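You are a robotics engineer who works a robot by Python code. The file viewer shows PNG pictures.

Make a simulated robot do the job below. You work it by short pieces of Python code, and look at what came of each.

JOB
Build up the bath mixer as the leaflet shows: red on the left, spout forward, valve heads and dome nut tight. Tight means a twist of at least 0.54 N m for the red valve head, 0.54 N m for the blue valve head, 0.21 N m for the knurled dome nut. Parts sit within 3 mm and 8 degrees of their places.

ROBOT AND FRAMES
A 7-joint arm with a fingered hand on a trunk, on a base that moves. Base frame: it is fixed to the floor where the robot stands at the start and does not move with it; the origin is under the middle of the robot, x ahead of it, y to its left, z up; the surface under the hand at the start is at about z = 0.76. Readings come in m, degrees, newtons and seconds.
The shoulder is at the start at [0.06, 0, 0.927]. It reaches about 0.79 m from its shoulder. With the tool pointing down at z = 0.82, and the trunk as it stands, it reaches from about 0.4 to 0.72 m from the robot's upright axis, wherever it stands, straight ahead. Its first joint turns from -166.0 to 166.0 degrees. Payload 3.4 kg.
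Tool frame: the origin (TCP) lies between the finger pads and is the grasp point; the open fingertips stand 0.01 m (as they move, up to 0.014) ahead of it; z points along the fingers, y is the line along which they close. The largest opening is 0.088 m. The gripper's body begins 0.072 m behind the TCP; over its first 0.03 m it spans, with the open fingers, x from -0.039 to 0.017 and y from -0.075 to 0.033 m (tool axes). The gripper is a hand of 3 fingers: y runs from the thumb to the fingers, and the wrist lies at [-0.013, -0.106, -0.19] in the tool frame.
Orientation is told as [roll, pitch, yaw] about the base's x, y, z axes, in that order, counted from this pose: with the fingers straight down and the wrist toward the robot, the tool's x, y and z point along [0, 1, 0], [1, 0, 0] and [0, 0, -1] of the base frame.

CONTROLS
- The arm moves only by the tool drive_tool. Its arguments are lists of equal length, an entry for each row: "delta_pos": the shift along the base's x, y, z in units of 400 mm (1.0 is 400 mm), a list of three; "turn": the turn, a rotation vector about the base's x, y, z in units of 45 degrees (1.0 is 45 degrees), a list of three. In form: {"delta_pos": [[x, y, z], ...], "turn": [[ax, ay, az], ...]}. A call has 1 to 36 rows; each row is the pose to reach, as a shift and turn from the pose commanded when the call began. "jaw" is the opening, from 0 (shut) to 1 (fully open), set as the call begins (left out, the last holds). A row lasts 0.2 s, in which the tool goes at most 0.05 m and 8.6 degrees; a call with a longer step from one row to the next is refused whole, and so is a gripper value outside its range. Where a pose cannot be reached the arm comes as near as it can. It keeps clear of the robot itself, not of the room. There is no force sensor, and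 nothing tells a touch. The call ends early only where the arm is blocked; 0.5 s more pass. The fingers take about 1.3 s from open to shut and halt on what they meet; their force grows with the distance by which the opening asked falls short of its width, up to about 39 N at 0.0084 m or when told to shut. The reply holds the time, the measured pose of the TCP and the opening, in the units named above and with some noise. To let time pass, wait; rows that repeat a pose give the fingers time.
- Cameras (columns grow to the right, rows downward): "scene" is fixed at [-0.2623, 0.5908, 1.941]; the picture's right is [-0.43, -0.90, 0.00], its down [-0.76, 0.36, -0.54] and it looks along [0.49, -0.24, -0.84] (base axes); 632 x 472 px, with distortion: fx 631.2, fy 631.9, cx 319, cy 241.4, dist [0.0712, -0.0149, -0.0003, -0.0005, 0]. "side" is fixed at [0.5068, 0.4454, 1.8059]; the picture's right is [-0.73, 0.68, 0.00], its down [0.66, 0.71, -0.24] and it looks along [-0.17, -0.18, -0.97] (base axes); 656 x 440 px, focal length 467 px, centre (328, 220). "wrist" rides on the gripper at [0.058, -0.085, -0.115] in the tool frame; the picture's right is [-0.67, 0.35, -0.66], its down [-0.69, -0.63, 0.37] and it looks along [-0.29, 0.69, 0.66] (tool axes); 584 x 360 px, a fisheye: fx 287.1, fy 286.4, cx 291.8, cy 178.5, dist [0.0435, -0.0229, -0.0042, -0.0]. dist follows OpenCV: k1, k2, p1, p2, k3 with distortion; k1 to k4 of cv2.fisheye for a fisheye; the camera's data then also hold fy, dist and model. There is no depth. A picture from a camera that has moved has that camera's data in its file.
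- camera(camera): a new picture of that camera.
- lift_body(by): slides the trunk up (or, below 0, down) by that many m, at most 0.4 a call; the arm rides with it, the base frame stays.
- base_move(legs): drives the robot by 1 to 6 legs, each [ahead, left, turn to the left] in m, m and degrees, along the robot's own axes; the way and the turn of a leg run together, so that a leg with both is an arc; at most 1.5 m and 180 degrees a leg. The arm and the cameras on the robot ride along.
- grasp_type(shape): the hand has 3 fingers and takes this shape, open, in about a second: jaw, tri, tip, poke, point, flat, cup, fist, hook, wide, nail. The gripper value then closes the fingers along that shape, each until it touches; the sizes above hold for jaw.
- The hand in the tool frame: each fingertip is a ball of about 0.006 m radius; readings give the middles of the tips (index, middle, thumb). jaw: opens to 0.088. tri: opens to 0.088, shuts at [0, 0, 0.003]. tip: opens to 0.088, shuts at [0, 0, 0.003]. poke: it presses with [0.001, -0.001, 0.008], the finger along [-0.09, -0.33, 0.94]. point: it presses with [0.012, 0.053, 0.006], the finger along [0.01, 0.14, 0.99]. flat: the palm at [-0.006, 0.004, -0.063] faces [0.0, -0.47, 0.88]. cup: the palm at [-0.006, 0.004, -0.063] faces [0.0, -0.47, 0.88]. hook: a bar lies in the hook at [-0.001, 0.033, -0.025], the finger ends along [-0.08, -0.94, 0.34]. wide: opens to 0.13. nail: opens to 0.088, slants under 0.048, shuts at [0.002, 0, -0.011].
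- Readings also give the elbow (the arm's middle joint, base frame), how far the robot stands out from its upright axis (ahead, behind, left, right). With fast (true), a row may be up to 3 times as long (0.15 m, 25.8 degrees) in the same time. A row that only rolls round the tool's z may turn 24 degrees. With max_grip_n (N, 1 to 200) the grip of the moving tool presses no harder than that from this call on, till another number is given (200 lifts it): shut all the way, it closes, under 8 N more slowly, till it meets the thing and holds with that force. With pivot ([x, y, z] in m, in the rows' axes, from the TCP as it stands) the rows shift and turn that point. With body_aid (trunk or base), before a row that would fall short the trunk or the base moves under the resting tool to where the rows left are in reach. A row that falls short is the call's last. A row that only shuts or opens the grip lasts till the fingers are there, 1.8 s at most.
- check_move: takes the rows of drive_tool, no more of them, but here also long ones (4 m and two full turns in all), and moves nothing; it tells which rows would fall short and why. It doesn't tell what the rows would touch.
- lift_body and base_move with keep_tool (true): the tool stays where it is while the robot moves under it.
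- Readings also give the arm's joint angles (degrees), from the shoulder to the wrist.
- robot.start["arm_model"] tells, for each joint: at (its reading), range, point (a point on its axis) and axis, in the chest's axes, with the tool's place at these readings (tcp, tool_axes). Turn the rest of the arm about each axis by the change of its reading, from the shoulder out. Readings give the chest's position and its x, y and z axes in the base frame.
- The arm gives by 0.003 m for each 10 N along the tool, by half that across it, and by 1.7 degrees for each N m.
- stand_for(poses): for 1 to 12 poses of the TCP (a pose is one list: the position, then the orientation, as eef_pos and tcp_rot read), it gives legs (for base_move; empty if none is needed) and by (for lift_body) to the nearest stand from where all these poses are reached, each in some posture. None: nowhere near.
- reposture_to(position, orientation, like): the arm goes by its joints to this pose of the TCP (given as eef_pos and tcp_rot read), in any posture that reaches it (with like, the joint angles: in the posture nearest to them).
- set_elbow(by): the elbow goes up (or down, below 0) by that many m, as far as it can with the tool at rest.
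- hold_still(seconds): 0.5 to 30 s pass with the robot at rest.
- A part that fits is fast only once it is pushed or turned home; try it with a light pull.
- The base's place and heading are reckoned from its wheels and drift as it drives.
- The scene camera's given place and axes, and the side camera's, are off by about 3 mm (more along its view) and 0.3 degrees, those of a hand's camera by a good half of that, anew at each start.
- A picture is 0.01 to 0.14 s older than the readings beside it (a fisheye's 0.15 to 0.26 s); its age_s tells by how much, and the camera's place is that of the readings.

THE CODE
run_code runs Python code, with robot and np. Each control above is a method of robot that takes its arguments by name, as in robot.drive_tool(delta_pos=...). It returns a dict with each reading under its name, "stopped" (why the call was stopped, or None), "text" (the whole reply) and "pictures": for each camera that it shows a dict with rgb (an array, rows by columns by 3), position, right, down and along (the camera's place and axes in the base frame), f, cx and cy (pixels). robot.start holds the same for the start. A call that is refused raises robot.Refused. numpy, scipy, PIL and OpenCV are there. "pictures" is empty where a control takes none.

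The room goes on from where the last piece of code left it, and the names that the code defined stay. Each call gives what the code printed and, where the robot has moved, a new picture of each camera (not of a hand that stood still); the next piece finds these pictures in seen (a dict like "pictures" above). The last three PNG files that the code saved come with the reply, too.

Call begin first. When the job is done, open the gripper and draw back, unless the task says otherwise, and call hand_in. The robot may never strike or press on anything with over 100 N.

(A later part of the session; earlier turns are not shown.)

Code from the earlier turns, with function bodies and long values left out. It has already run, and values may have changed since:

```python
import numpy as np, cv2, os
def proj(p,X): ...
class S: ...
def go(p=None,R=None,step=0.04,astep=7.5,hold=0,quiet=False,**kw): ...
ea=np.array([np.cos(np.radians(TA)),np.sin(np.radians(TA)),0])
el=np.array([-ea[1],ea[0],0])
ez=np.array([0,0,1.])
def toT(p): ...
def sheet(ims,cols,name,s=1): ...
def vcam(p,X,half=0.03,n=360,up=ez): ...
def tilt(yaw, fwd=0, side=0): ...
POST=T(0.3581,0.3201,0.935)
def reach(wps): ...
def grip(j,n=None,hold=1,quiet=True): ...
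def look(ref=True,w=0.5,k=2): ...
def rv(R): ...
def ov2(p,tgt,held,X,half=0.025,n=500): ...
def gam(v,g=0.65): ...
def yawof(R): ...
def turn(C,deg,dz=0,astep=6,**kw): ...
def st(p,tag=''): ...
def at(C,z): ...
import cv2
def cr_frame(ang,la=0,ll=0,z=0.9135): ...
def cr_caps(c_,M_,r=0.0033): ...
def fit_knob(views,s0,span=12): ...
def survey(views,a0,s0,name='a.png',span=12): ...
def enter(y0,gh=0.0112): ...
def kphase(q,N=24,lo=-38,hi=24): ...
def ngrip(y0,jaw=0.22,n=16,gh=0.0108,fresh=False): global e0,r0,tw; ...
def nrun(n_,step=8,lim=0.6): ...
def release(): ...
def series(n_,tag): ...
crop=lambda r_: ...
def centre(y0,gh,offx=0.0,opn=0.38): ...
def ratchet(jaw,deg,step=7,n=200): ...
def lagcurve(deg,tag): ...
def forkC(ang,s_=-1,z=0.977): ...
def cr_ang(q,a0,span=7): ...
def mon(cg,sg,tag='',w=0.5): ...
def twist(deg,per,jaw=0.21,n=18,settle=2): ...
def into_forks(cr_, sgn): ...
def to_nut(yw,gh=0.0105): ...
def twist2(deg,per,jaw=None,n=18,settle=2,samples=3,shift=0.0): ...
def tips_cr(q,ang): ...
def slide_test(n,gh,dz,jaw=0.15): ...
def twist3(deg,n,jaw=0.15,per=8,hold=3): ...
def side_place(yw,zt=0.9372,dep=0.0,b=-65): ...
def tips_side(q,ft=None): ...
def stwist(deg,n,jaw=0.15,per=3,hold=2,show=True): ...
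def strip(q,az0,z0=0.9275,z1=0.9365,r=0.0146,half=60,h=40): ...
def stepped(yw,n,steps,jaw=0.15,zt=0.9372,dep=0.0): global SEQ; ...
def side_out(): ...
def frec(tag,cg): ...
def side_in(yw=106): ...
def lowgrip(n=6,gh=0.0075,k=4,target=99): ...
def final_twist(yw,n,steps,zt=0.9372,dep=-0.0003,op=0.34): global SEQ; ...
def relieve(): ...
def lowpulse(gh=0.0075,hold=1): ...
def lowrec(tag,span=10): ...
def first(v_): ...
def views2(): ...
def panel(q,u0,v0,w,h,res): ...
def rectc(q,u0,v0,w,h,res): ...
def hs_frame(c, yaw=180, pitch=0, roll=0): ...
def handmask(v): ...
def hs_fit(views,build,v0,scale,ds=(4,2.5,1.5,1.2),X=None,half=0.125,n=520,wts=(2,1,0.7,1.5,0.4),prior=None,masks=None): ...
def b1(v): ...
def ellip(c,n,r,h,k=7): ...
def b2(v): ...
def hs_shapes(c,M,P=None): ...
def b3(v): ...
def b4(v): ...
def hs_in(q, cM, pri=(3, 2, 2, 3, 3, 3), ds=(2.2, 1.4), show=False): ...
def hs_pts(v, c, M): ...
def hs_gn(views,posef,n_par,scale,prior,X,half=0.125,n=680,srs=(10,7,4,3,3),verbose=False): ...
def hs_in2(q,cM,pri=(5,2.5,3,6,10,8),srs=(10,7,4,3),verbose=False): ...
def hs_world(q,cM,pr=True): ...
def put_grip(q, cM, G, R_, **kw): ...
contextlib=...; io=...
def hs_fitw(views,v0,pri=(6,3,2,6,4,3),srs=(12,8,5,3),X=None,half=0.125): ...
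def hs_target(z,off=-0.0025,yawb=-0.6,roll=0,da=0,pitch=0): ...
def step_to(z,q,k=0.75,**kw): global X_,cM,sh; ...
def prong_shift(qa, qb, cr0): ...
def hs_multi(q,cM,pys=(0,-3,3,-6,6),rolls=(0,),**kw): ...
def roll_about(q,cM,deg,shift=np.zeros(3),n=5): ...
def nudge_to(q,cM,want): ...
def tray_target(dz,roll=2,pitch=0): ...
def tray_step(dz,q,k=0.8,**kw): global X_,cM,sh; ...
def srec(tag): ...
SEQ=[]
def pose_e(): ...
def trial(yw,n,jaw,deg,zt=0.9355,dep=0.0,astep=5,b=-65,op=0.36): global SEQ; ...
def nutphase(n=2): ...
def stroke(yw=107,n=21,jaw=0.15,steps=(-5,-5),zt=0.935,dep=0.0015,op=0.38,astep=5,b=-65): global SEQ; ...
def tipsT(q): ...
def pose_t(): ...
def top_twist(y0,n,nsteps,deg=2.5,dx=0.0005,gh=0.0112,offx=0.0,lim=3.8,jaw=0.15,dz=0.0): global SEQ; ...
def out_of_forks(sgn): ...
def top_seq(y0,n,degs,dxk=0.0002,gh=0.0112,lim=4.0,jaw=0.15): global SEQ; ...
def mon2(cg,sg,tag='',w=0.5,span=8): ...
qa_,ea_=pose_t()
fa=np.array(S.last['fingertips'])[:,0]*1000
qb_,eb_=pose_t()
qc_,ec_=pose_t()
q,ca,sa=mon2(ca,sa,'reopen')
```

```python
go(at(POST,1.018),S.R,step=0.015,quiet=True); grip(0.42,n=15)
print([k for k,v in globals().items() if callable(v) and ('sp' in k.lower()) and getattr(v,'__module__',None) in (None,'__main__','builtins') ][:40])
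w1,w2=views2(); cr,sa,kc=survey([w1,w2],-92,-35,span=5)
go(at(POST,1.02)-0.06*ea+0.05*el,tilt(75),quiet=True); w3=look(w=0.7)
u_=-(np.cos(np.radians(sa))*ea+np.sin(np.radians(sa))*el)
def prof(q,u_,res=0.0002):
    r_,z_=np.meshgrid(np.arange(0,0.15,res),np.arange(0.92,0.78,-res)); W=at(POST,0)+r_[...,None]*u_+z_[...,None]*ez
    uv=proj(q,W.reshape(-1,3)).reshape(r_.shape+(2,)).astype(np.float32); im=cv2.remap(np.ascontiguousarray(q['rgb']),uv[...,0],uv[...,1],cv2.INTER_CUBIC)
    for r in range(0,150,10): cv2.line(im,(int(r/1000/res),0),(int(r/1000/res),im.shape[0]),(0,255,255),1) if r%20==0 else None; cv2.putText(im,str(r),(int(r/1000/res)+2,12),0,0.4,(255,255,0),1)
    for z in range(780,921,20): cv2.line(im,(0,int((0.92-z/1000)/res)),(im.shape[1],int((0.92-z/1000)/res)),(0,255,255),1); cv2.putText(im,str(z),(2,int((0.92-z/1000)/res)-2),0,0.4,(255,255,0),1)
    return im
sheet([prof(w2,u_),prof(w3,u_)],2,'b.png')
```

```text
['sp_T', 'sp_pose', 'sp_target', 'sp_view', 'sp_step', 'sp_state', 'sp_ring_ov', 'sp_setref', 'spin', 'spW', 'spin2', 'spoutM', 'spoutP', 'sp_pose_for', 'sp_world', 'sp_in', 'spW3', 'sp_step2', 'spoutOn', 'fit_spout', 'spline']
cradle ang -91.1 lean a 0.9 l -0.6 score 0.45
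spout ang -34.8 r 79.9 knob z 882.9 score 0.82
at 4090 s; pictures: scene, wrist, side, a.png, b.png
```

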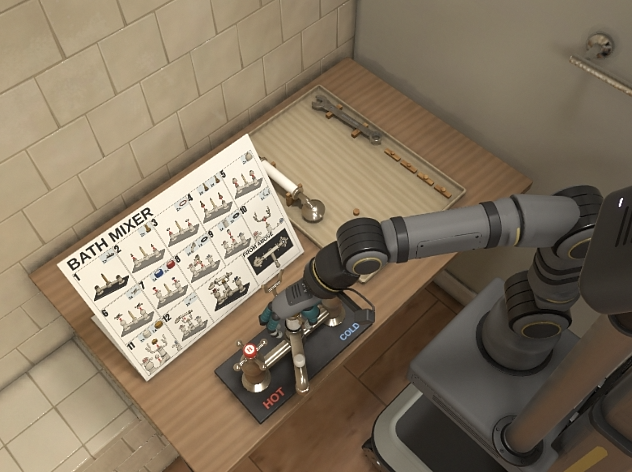

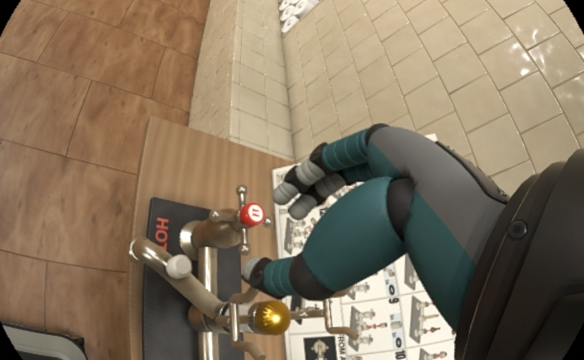

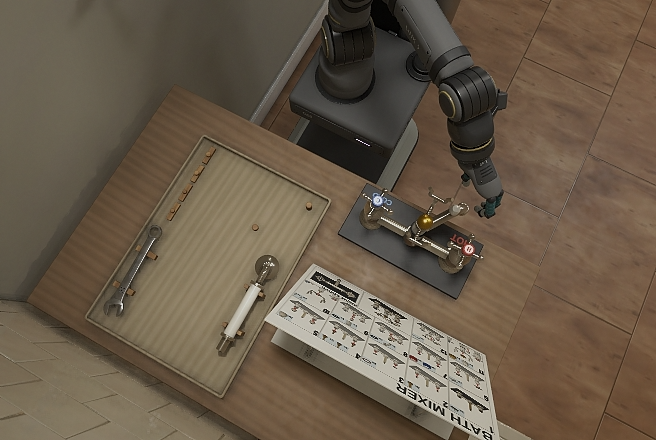

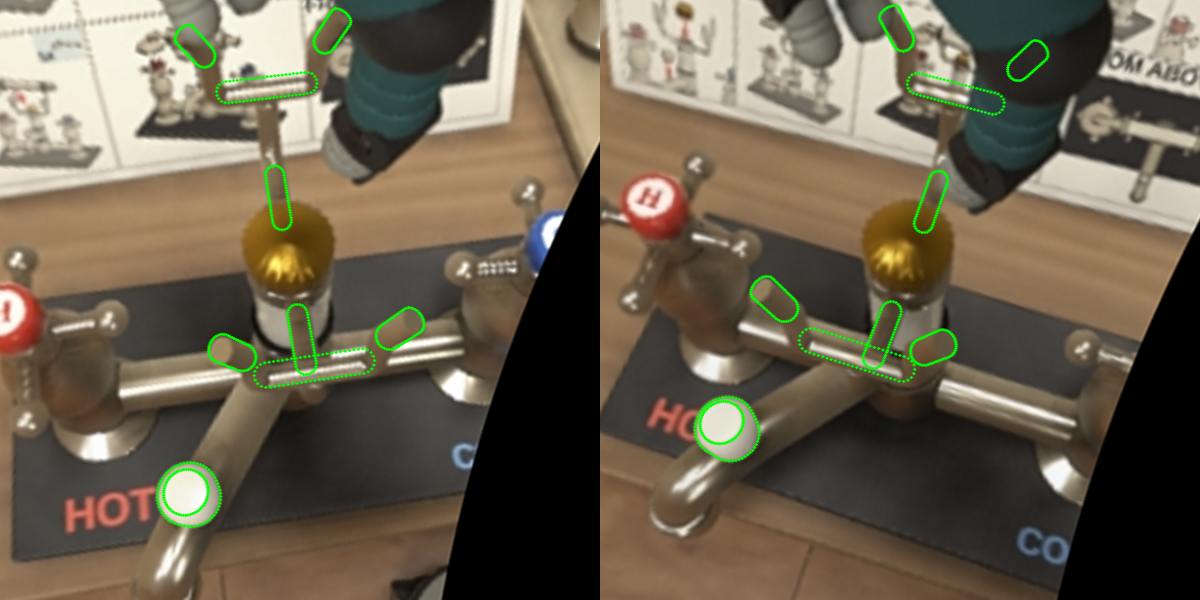

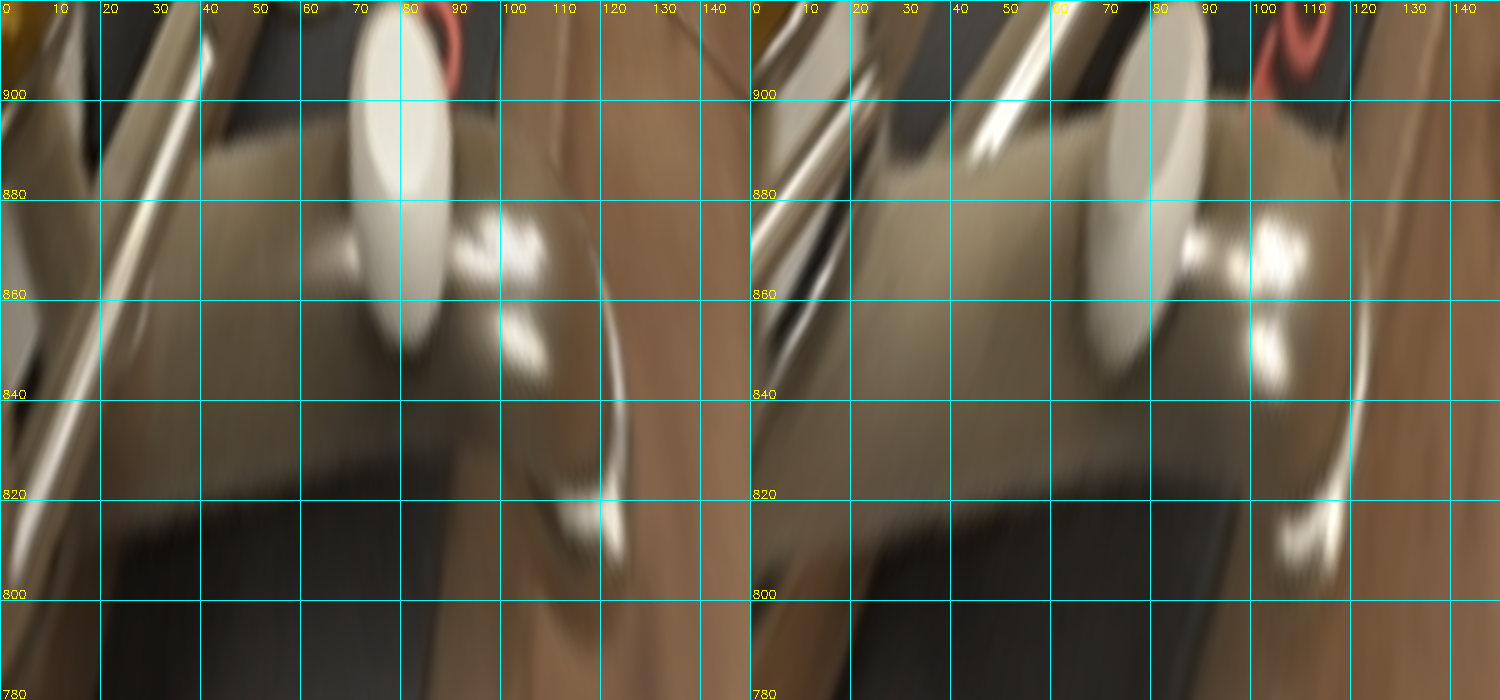

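```python
print(S.cr,S.sa,S.kc,S.cra,S.nz,S.MA,toT(POST),toT(S.p),yawof(S.R))
sheet([vcam(q,at(POST,0.92),0.16,600) for q in [w1,w2,w3]],3,'a.png')
```

```text
[-91.0638   0.869   -0.5575] -34.809388359580694 [0.1454 0.4368 0.8829] -24.25 0.9265 -1.4814920504978024 [0.3434 0.3215 0.935 ] [0.2834 0.3715 1.02  ] 74.99999999999999
at 4090 s; pictures: a.png
```

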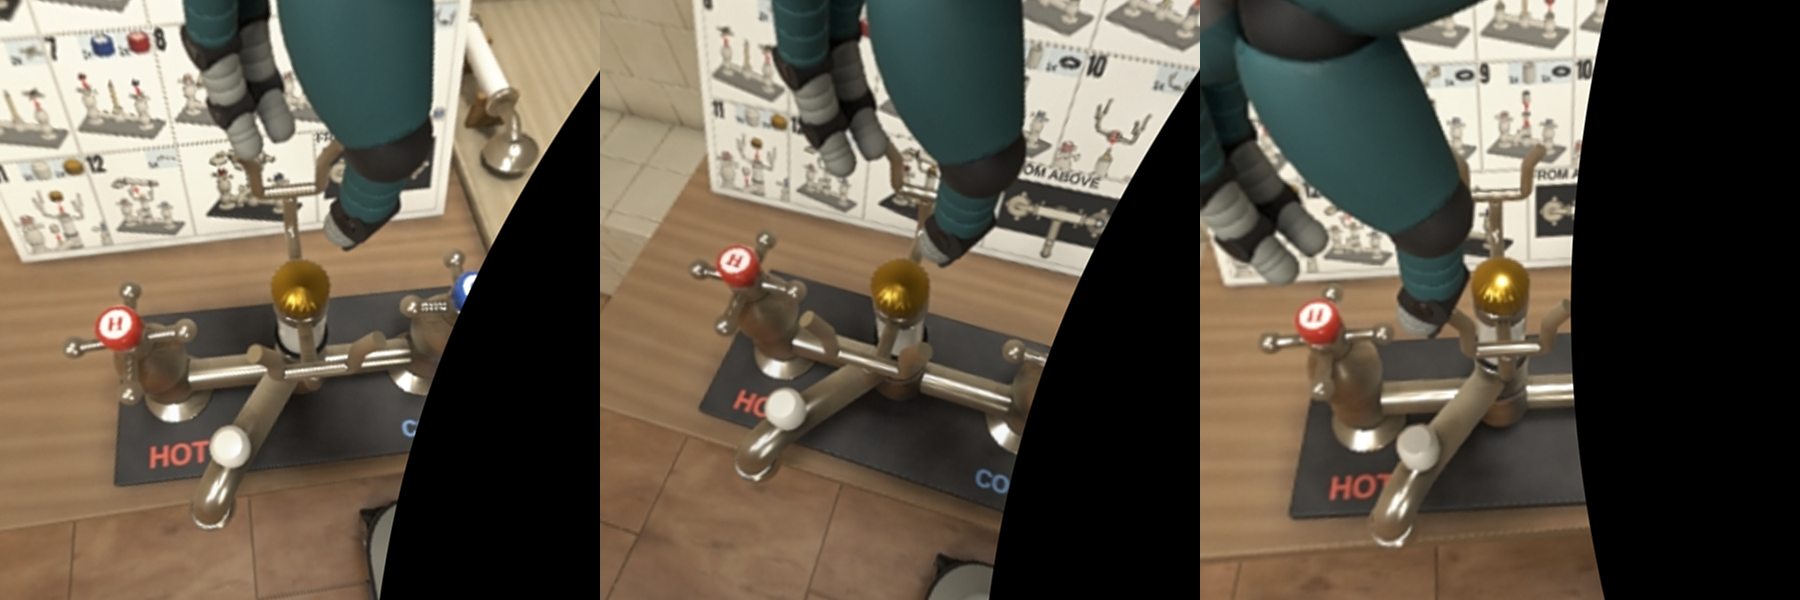

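```python
def sp_pt(s_,r_=0.104,z_=0.846): return at(POST,z_)-r_*(np.cos(np.radians(s_))*ea+np.sin(np.radians(s_))*el)
for dy in (0,-15,-30):
    wps=[(sp_pt(-34.8,z_=1.0),tilt(108.7-34.8+dy)),(sp_pt(-34.8),tilt(108.7-34.8+dy))]+[(sp_pt(s_),tilt(108.7+s_+dy)) for s_ in (-20,-5,10,20,30)]
    ok,tx=reach(wps); print(dy,ok,tx[:600]); print()
```

```text
0 True every row is in reach
fingertips at the last pose, as now bent (base frame): [[0.131, 0.347, 0.844], [0.139, 0.358, 0.844], [0.172, 0.32, 0.845]]

-15 True every row is in reach
fingertips at the last pose, as now bent (base frame): [[0.134, 0.353, 0.844], [0.145, 0.361, 0.844], [0.167, 0.316, 0.845]]

-30 True every row is in reach
fingertips at the last pose, as now bent (base frame): [[0.139, 0.357, 0.844], [0.152, 0.363, 0.844], [0.161, 0.313, 0.845]]
at 4090 s; pictures: scene, wrist, side
```

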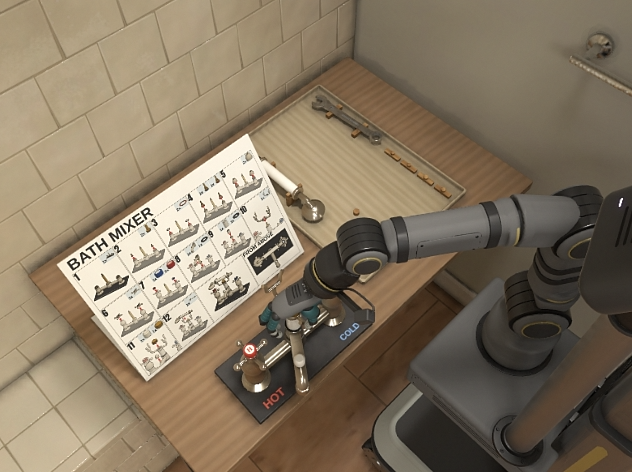

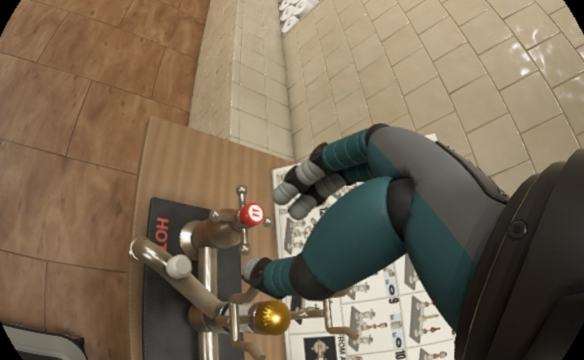

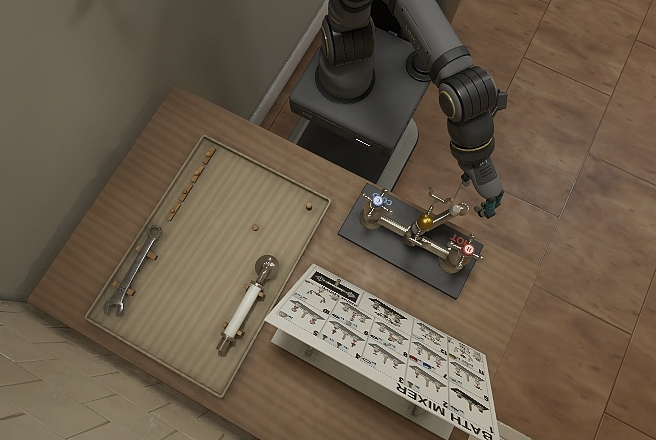

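```python
sR=lambda s_:tilt(108.7+s_,0,-22)
wps=[(sp_pt(-34.8,0.125,1.0),sR(-34.8)),(sp_pt(-34.8,0.106),sR(-34.8))]+[(sp_pt(s_,0.106),sR(s_)) for s_ in (-20,-5,10,20,30)]
ok,tx=reach(wps); print(ok,tx[:500])
if ok:
    go(sp_pt(-34.8,0.135,1.0),sR(-34.8),quiet=True,step=0.025); q=look(); st(q)
    go(sp_pt(-34.8,0.125,0.90),sR(-34.8),quiet=True,step=0.025); q=look(); st(q)
    sheet([vcam(q,sp_pt(-34.8,0.09,0.87),0.09,600)],1,'a.png')
```

```text
True every row is in reach
fingertips at the last pose, as now bent (base frame): [[0.13, 0.347, 0.842], [0.138, 0.357, 0.847], [0.171, 0.319, 0.845]]
 yaw 73.9 e [ 1.25 -0.56  0.68] rot [0.08 0.06 0.1 ] bottom z 990.9 open 0.0365 lm 42
 yaw 73.9 e [ 0.81 -0.51 -0.38] rot [0.02 0.09 0.05] bottom z 889.8 open 0.0365 lm 15
at 4094 s; pictures: scene, wrist, side, a.png
```

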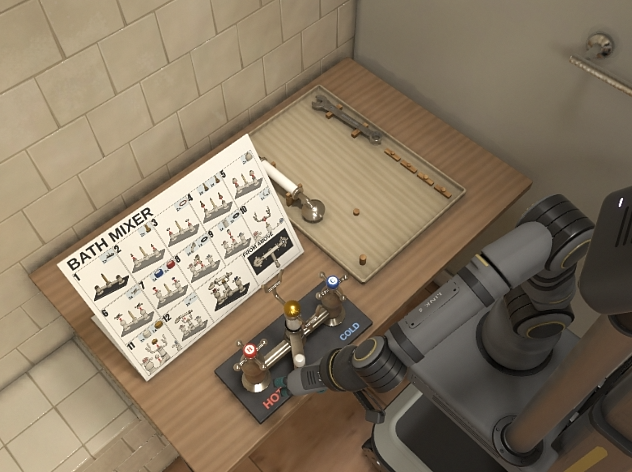

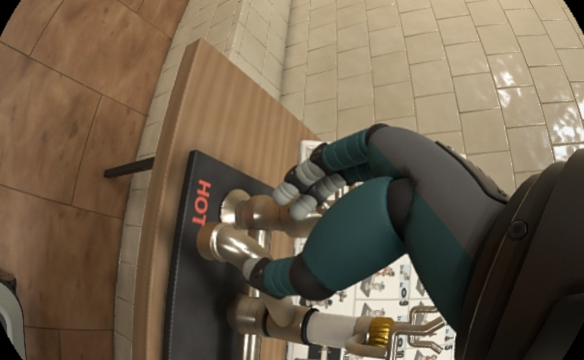

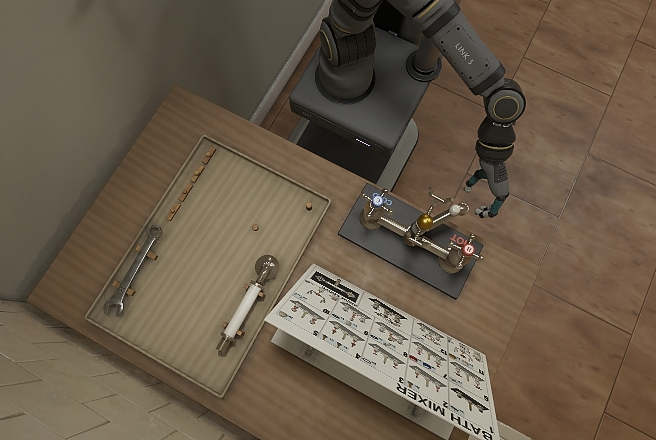

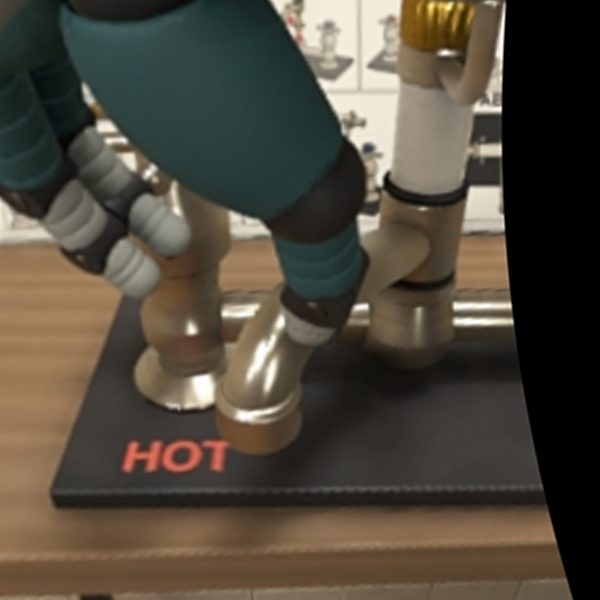

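```python
go(sp_pt(-34.8,0.107,0.846),sR(-34.8),quiet=True,step=0.015); q=look(); st(q); ims_=[vcam(q,sp_pt(-34.8,0.09,0.87),0.09,600)]
turn(at(POST,0),20,astep=2); q=look(); st(q); print(S.last['stopped'],S.last['fingertips']); ims_.append(vcam(q,sp_pt(-15,0.09,0.87),0.09,600))
sheet(ims_,2,'a.png')
```

```text
yaw 73.9 e [-0.09 -1.37  0.35] rot [-0.1   0.18  0.04] bottom z 836.5 open 0.0365 lm 13
 yaw 93.9 e [-1.18  1.46  1.29] rot [0.22 0.34 0.07] bottom z 837.5 open 0.0355 lm 3
None [[0.0069, 0.0218, 0.0029], [-0.0061, 0.0209, 0.0021], [0.0002, -0.0253, 0.0018]]
at 4099 s; pictures: scene, wrist, side, a.png
```

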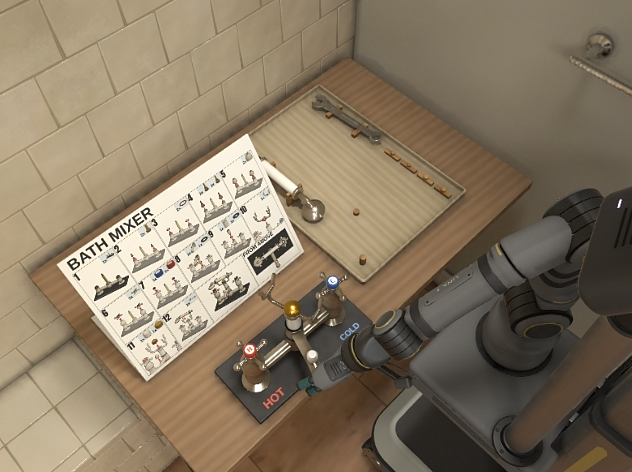

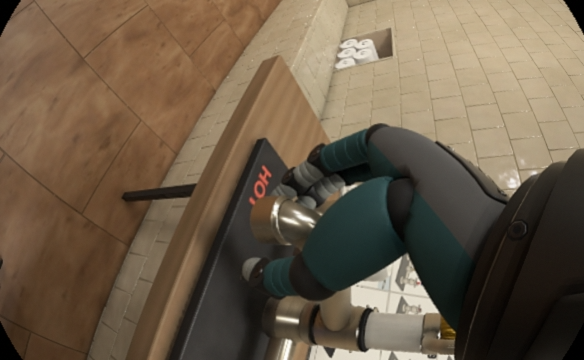

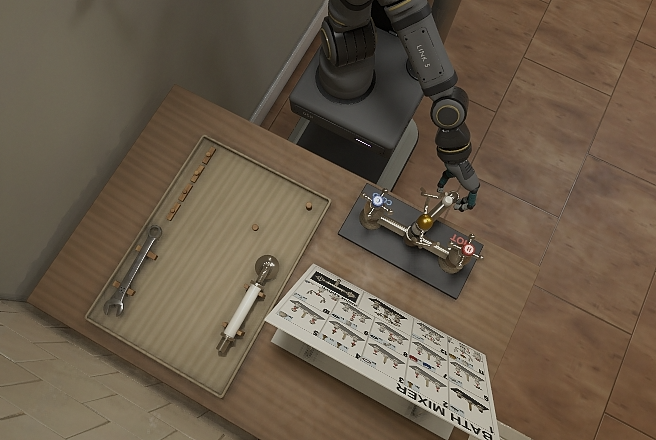

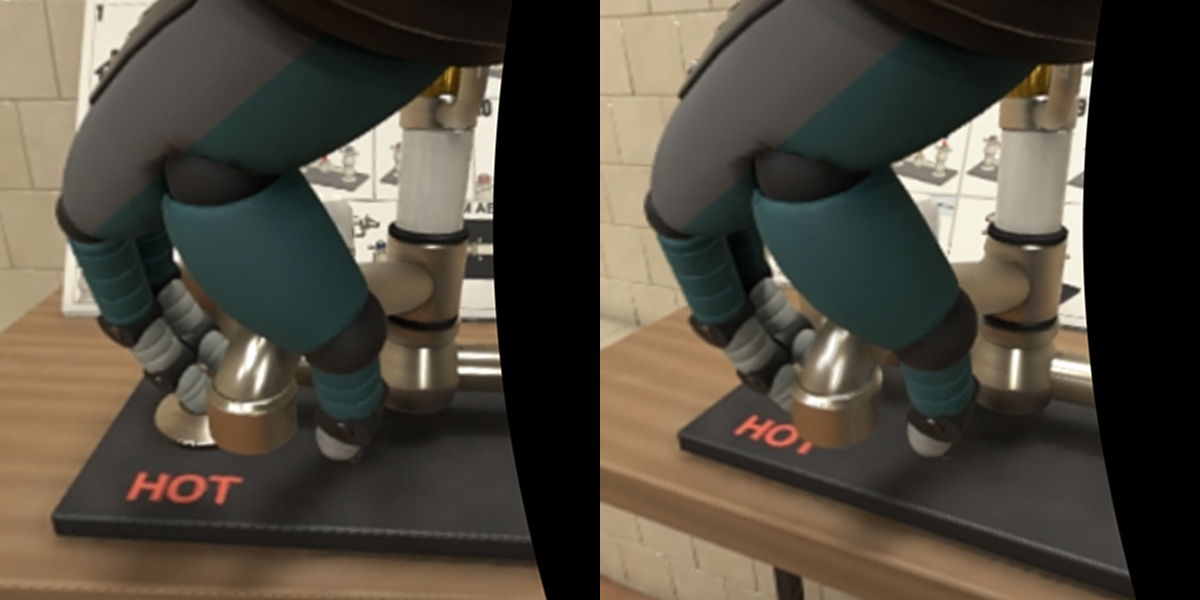

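```python
turn(at(POST,0),42,astep=2); q=look(); st(q); print(S.last['stopped'],S.last['fingertips']); ims_=[vcam(q,sp_pt(22,0.09,0.87),0.09,600)]
if not S.last['stopped']:
    turn(at(POST,0),-4.5,astep=2)
    go(sp_pt(22.7,0.128,0.90),S.R,quiet=True,step=0.015); go(sp_pt(22.7,0.135,1.02),S.R,quiet=True,step=0.03)
    go(sp_pt(0,0.10,1.03),tilt(90),quiet=True,step=0.03)
    v1,v2=views2(); survey([v1,v2],-70,22,span=24)
```

```text
yaw 135.9 e [-2.21 -1.12  0.82] rot [0.14 0.32 0.05] bottom z 837.0 open 0.035 lm 6
None [[0.007, 0.0189, 0.0027], [-0.0071, 0.025, 0.0023], [0.0002, -0.0253, 0.0018]]
cradle ang -90.9 lean a -3.0 l 0.1 score 0.37
spout ang 25.5 r 79.8 knob z 882.1 score 0.71
at 4115 s; pictures: scene, wrist, side, a.png
```

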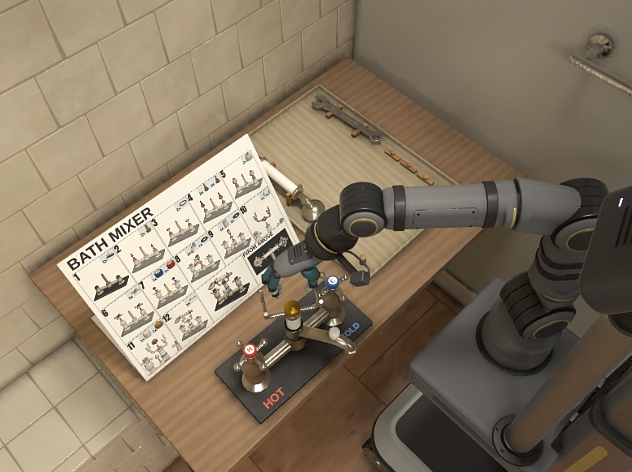

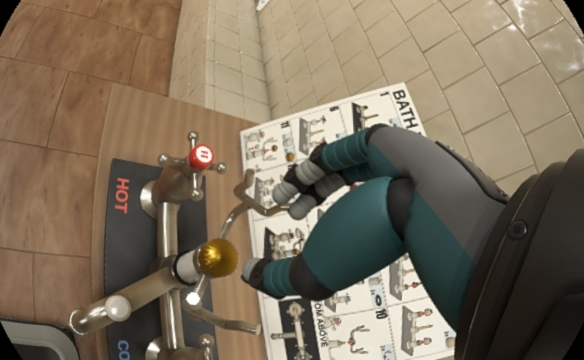

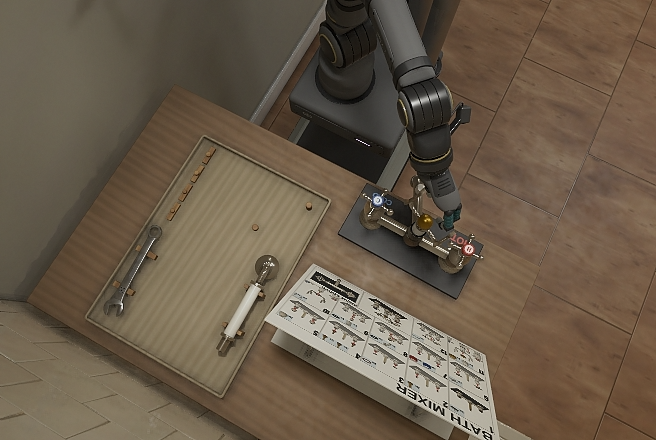

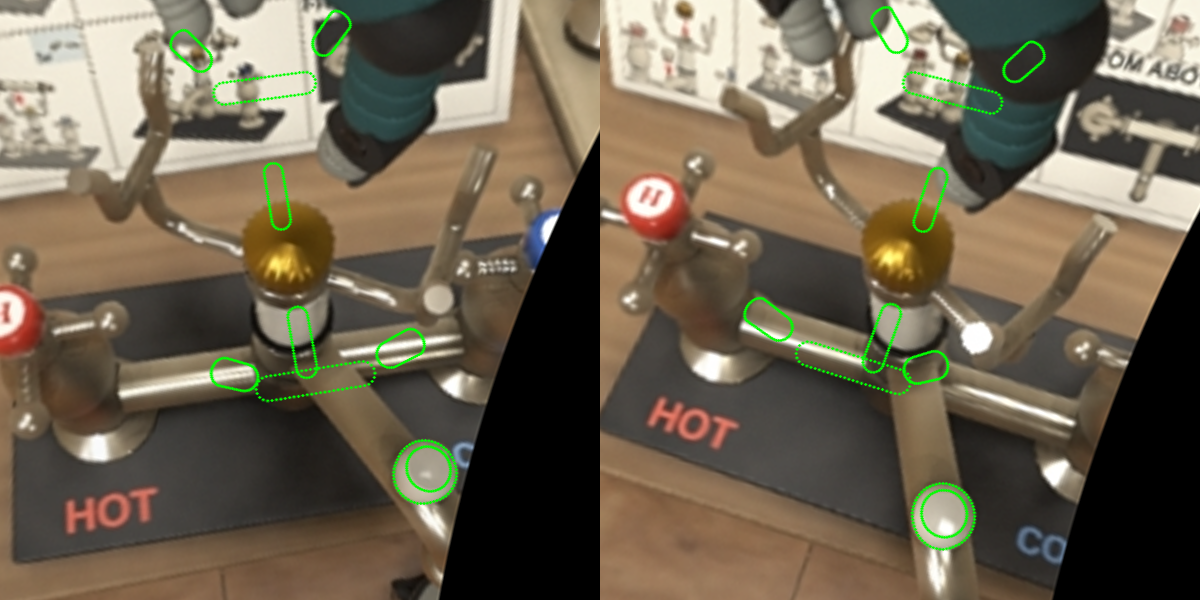

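```python
cr_,sa_,kc_=survey([v1,v2],-30,25.5,span=12)
print(kphase(v1)[:2],kphase(v2)[:2])
ok,tx=reach([(at(POST,0.972),tilt(y_)) for y_ in np.arange(80,-45,-15)]); print(ok,tx[:300])
```

```text
cradle ang -30.8 lean a 0.7 l 0.1 score 0.47
spout ang 25.4 r 79.8 knob z 882.3 score 0.71
(np.float64(6.34408640021674), np.float64(0.006969167493889765)) (np.float64(5.223254609511856), np.float64(0.012506159600022517))
True every row is in reach
fingertips at the last pose, as now bent (base frame): [[0.245, 0.405, 0.97], [0.236, 0.394, 0.97], [0.203, 0.431, 0.971]]
at 4115 s; pictures: scene, wrist, side, a.png
```

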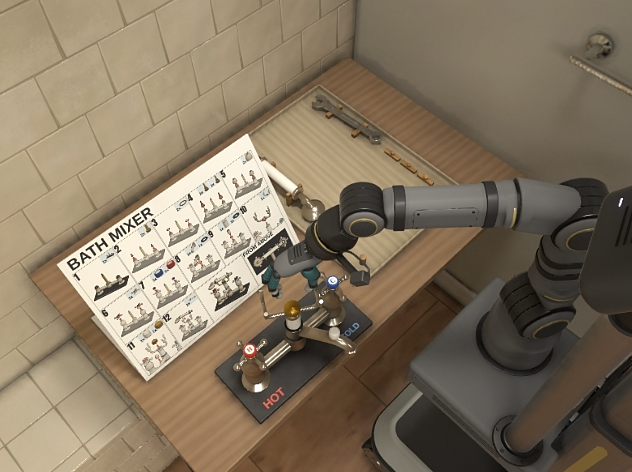

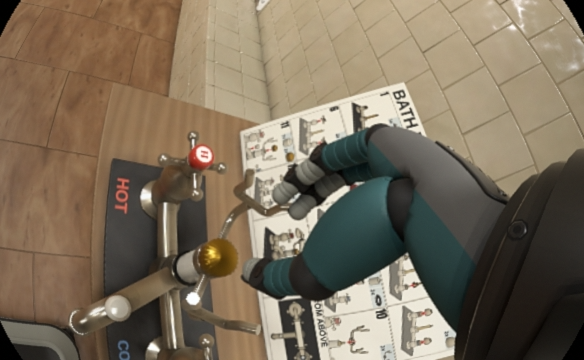

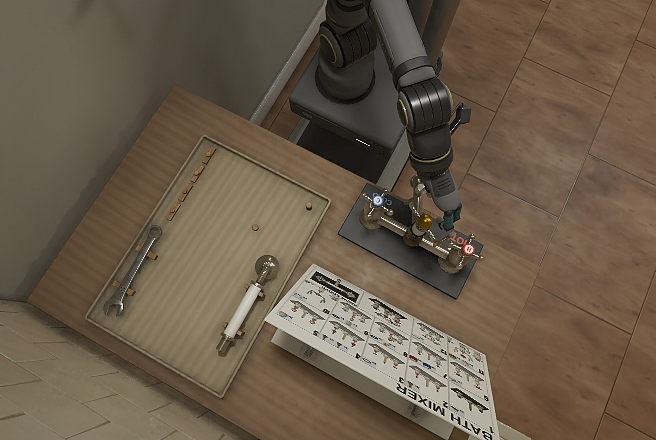

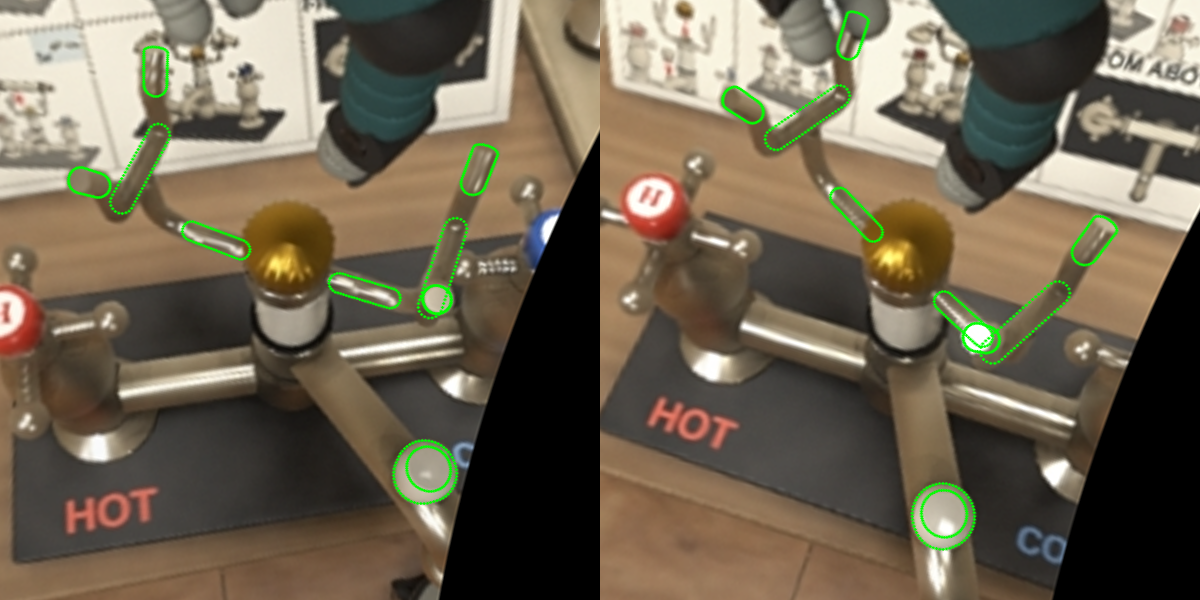

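```python
S.sa=25.4
q,ca,sa=into_forks(-30.8,-1)
for k_ in range(8):
    turn(at(POST,0),-5,astep=2)
    q,ca,sa=mon2(yawof(S.R)-104,sa-2,'%d'%k_)
    if S.last['stopped']: break
```

```text
in yaw 77.9 lag -0.49 (read -0.48 -> -0.38) tilt [-0.19 -0.33] e [ 0.4 -0.2  0.8] | cradle -29.3 (0.55) spout 25.7 phase -6.9 (0.008) | tips x [ 6.5 -7.   0.5] y [ 47.4  47.5 -49.3]
off yaw 74.3 lag -0.20 (read -0.29 -> -0.08) tilt [-0.13 -0.05] e [ 0.8 -0.  -0.3] | cradle -29.8 (0.55) spout 25.6 phase -7.2 (0.010) | tips x [ 6.5 -7.  -1.2] y [ 47.4  47.5 -49. ]
0 yaw 69.3 lag -0.09 lm 56 | cradle -34.2 (0.53) spout 23.2 phase 5.6 (0.013) | tips x [ 6.5 -7.  -1.2] 
1 yaw 64.3 lag -0.09 lm 72 | cradle -39.2 (0.51) spout 18.5 phase 0.8 (0.008) | tips x [ 6.5 -7.  -1.2] 
2 yaw 59.3 lag -0.13 lm 80 | cradle -43.9 (0.51) spout 13.7 phase -5.2 (0.011) | tips x [ 6.5 -7.  -1.2] 
3 yaw 54.3 lag -0.22 lm 88 | cradle -48.9 (0.48) spout 8.8 phase 5.0 (0.014) | tips x [ 6.5 -7.  -1.2] 
4 yaw 49.3 lag -0.03 lm 92 | cradle -55.4 (0.47) spout 4.5 phase 1.2 (0.013) | tips x [ 6.5 -7.  -1.2] 
5 yaw 44.3 lag -0.05 lm 99 | cradle -60.9 (0.45) spout 0.2 phase -3.1 (0.009) | tips x [ 6.5 -7.  -1.2] 
6 yaw 39.3 lag -0.18 lm 101 | cradle -66.2 (0.44) spout -4.5 phase 5.8 (0.011) | tips x [ 6.5 -7.  -1.2] 
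7 yaw 34.3 lag -0.03 lm 106 | cradle -70.9 (0.45) spout -9.1 phase 1.6 (0.013) | tips x [ 6.5 -7.  -1.5]
at 4139 s; pictures: scene, wrist, side
```

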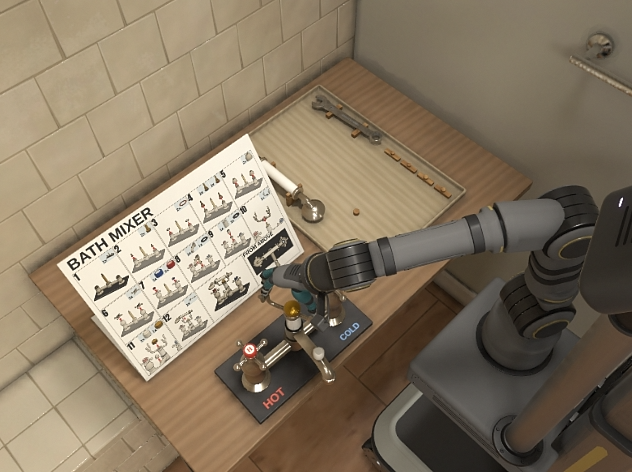

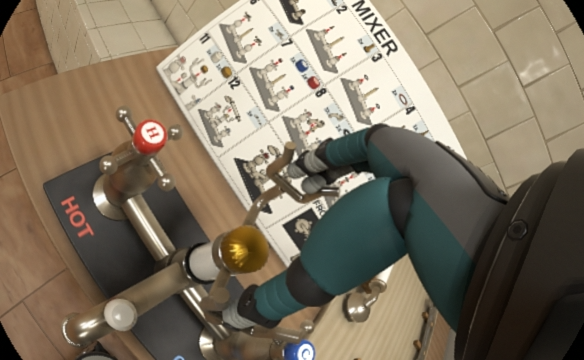

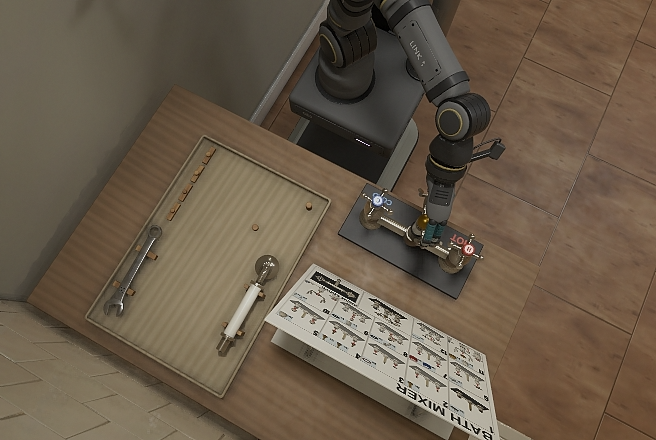

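```python
turn(at(POST,0),6.5,astep=2); go(at(POST,0.972)+S.R@np.array([-0.003,0,0]),S.R,quiet=True)
q,ca,sa=mon2(-71,-9,'rev')
for k_ in range(4):
    turn(at(POST,0),9,astep=2)
    q,ca,sa=mon2(yawof(S.R)-112,sa+6,'%d'%k_)
out_of_forks(1)
v1,v2=views2(); survey([v1,v2],ca,sa)
```

```text
rev yaw 40.8 lag -0.19 lm 100 | cradle -67.8 (0.45) spout -8.0 phase 2.9 (0.014) | tips x [ 6.5 -6.8  0. ] 
0 yaw 49.8 lag -0.58 lm 93 | cradle -61.4 (0.46) spout -4.4 phase -5.3 (0.010) | tips x [ 6.7 -6.8  0. ] 
1 yaw 58.8 lag -0.53 lm 82 | cradle -53.7 (0.43) spout -2.0 phase 0.6 (0.011) | tips x [ 6.7 -6.8  0. ] 
2 yaw 67.8 lag -0.15 lm 63 | cradle -44.7 (0.44) spout 3.6 phase -5.7 (0.011) | tips x [ 6.7 -6.8  0. ] 
3 yaw 76.8 lag -0.37 lm 38 | cradle -36.4 (0.47) spout 10.5 phase 2.8 (0.009) | tips x [ 6.7 -6.8  0. ] 
cradle ang -34.9 lean a -0.2 l 0.5 score 0.49
spout ang 11.2 r 80.4 knob z 882.5 score 0.80
at 4158 s; pictures: scene, wrist, side, a.png
```

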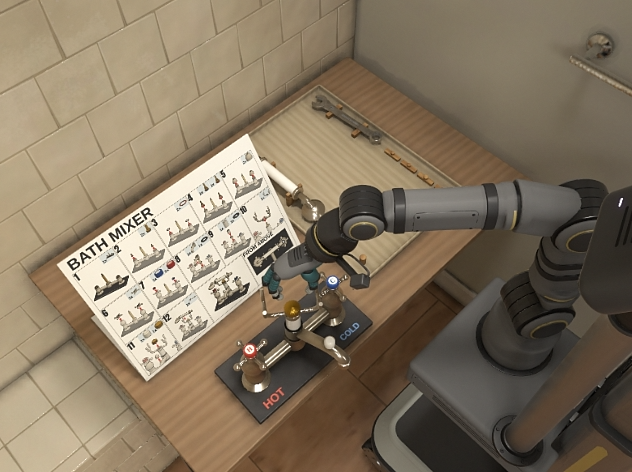

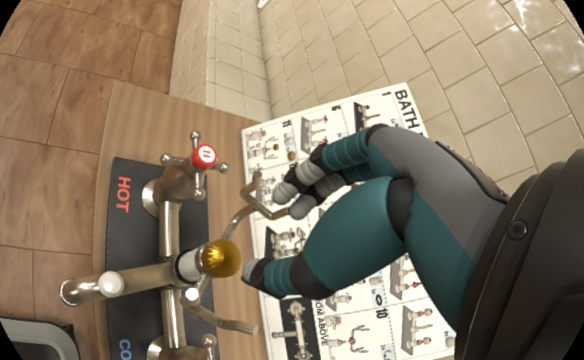

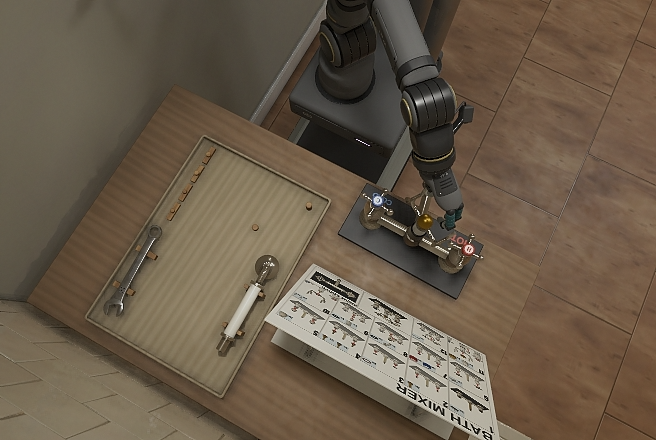

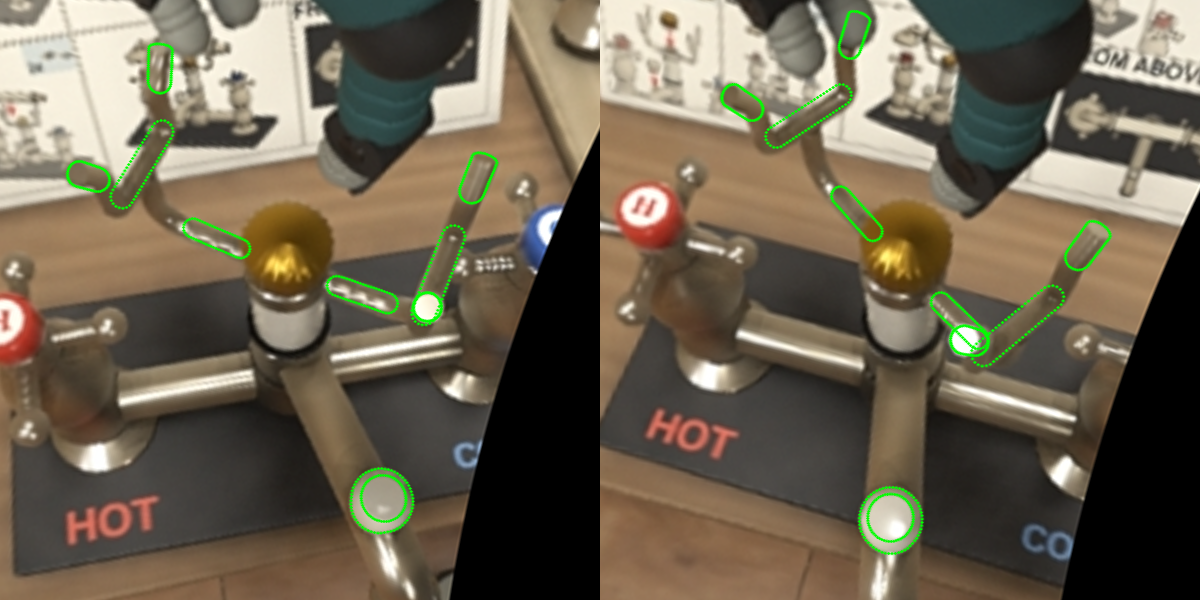

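```python
S.cra=-34.9
q=enter(20,0.0125)
t_=top_twist(20,7,4,dx=0.0,gh=0.0112)
sheet([vcam(q_,at(POST,0.94),0.045,450) for q_ in (SEQ[0],SEQ[1],SEQ[-2],SEQ[-1])],4,'a.png')
```

```text
open: nut z 926.34 x 0.0 s 0.55
phase 3.0 (0.018) nut z 926.0 x 0.2 post in tool [-0.4  0.7 11.2]
free tips rel nut x [ 7.1 -6.4 -0.3] y [ 23.4  23.1 -25.5] r [24.5 24.  25.5] phase 3.0
closed [ 0.01  0.3  -0.62  0.02] open 0.0253 tips rel nut x [ 8.4 -6.9  1.2] y [ 16.4  17.5 -20. ] r [18.4 18.8 20. ] phase 3.4
-2.5 [ 0.07  0.24 -0.49  0.05] open 0.0252 tips rel nut x [ 7.5 -7.   0.2] y [ 16.2  17.7 -20.2] r [17.8 19.  20.2] phase 3.2
-5.0 [ 0.11  0.46 -0.81  0.12] open 0.025 tips rel nut x [ 8.1 -5.4  0.4] y [ 16.9  17.  -20.6] r [18.8 17.9 20.6] phase 2.9
-7.5 [ 0.1  -0.15 -0.59 -0.02] open 0.0259 tips rel nut x [ 7.5 -6.   0.5] y [ 17.2  17.3 -19.6] r [18.7 18.3 19.6] phase 2.7
-10.0 [-0.08  0.4  -0.75  0.07] open 0.0255 tips rel nut x [ 6.8 -5.4  0.4] y [ 17.6  17.1 -20.7] r [18.8 17.9 20.7] phase 2.8
spring-back [ 0.06 -0.13 -0.18 -0.06] = 0.03 N m phase 3.4 cr -35.9
at 4175 s; pictures: scene, wrist, side, a.png
```

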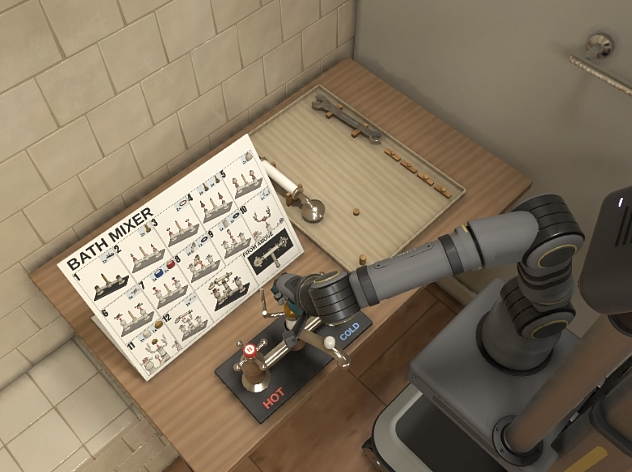

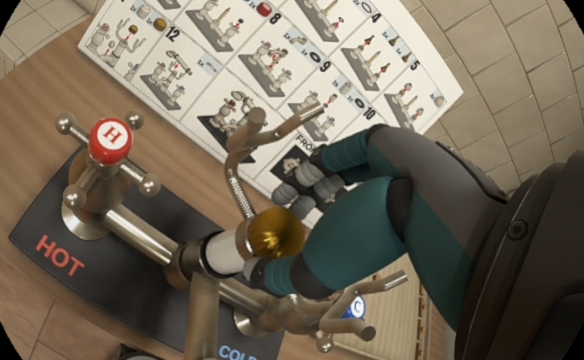

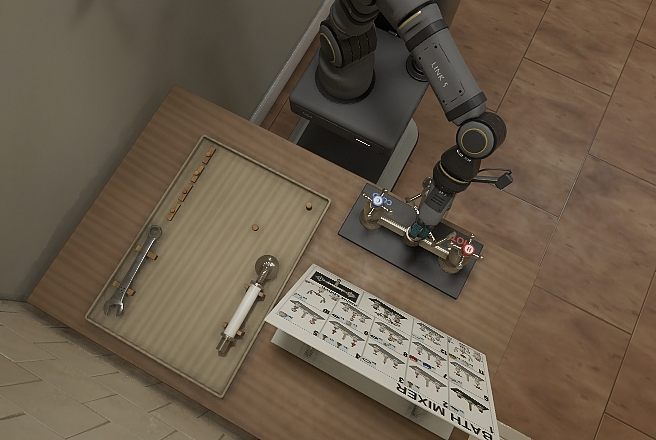

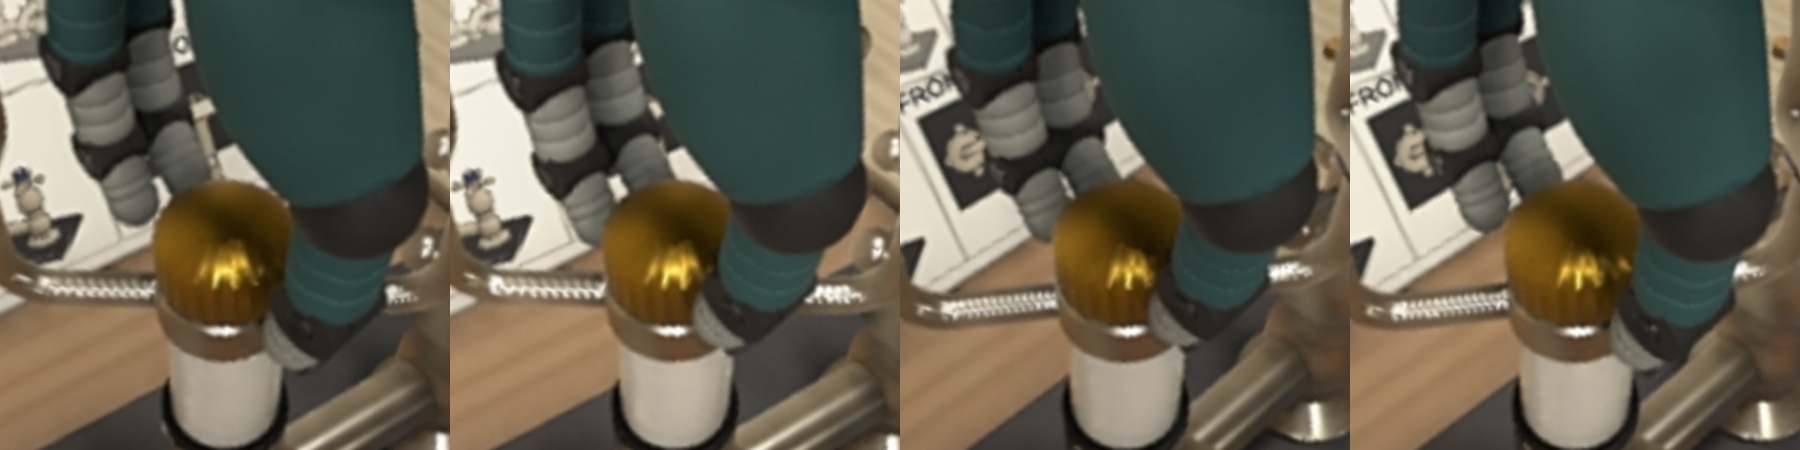

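```python
t_=top_twist(20,13,4,dx=0.0,gh=0.0112)
sheet([vcam(q_,at(POST,0.94),0.045,450) for q_ in (SEQ[0],SEQ[1],SEQ[-2],SEQ[-1])],4,'a.png')
```

```text
phase 2.9 (0.021) nut z 926.3 x 0.0 post in tool [ 0.3  0.3 10.8]
free tips rel nut x [ 6.9 -7.4 -0.9] y [ 23.   23.2 -24.3] r [24.  24.3 24.4] phase 3.0
closed [-0.01  0.16 -0.38  0.13] open 0.0231 tips rel nut x [ 7.  -7.6 -0. ] y [ 17.   17.2 -19.9] r [18.4 18.8 19.9] phase 4.3
-2.5 [ 0.25  0.08 -0.67  0.04] open 0.023 tips rel nut x [ 6.9 -7.7 -0.1] y [ 16.7  16.9 -20.2] r [18.1 18.6 20.2] phase 4.1
-5.0 [ 0.05  0.61 -0.68  0.13] open 0.0224 tips rel nut x [ 7.5 -7.2 -0.2] y [ 16.2  16.9 -19.8] r [17.8 18.4 19.8] phase 3.4
-7.5 [ 0.15  0.59 -0.25  0.19] open 0.0226 tips rel nut x [ 7.8 -7.2 -0.2] y [ 15.7  17.3 -19.4] r [17.5 18.8 19.4] phase 3.2
-10.0 [ 0.29  0.82 -0.41  0.53] open 0.0226 tips rel nut x [ 8.  -5.9 -0. ] y [ 15.6  16.5 -19.7] r [17.5 17.5 19.7] phase 2.6
spring-back [ 0.17 -0.16 -0.13 -0.21] = 0.10 N m phase 2.6 cr -36.4
at 4187 s; pictures: scene, wrist, side, a.png
```

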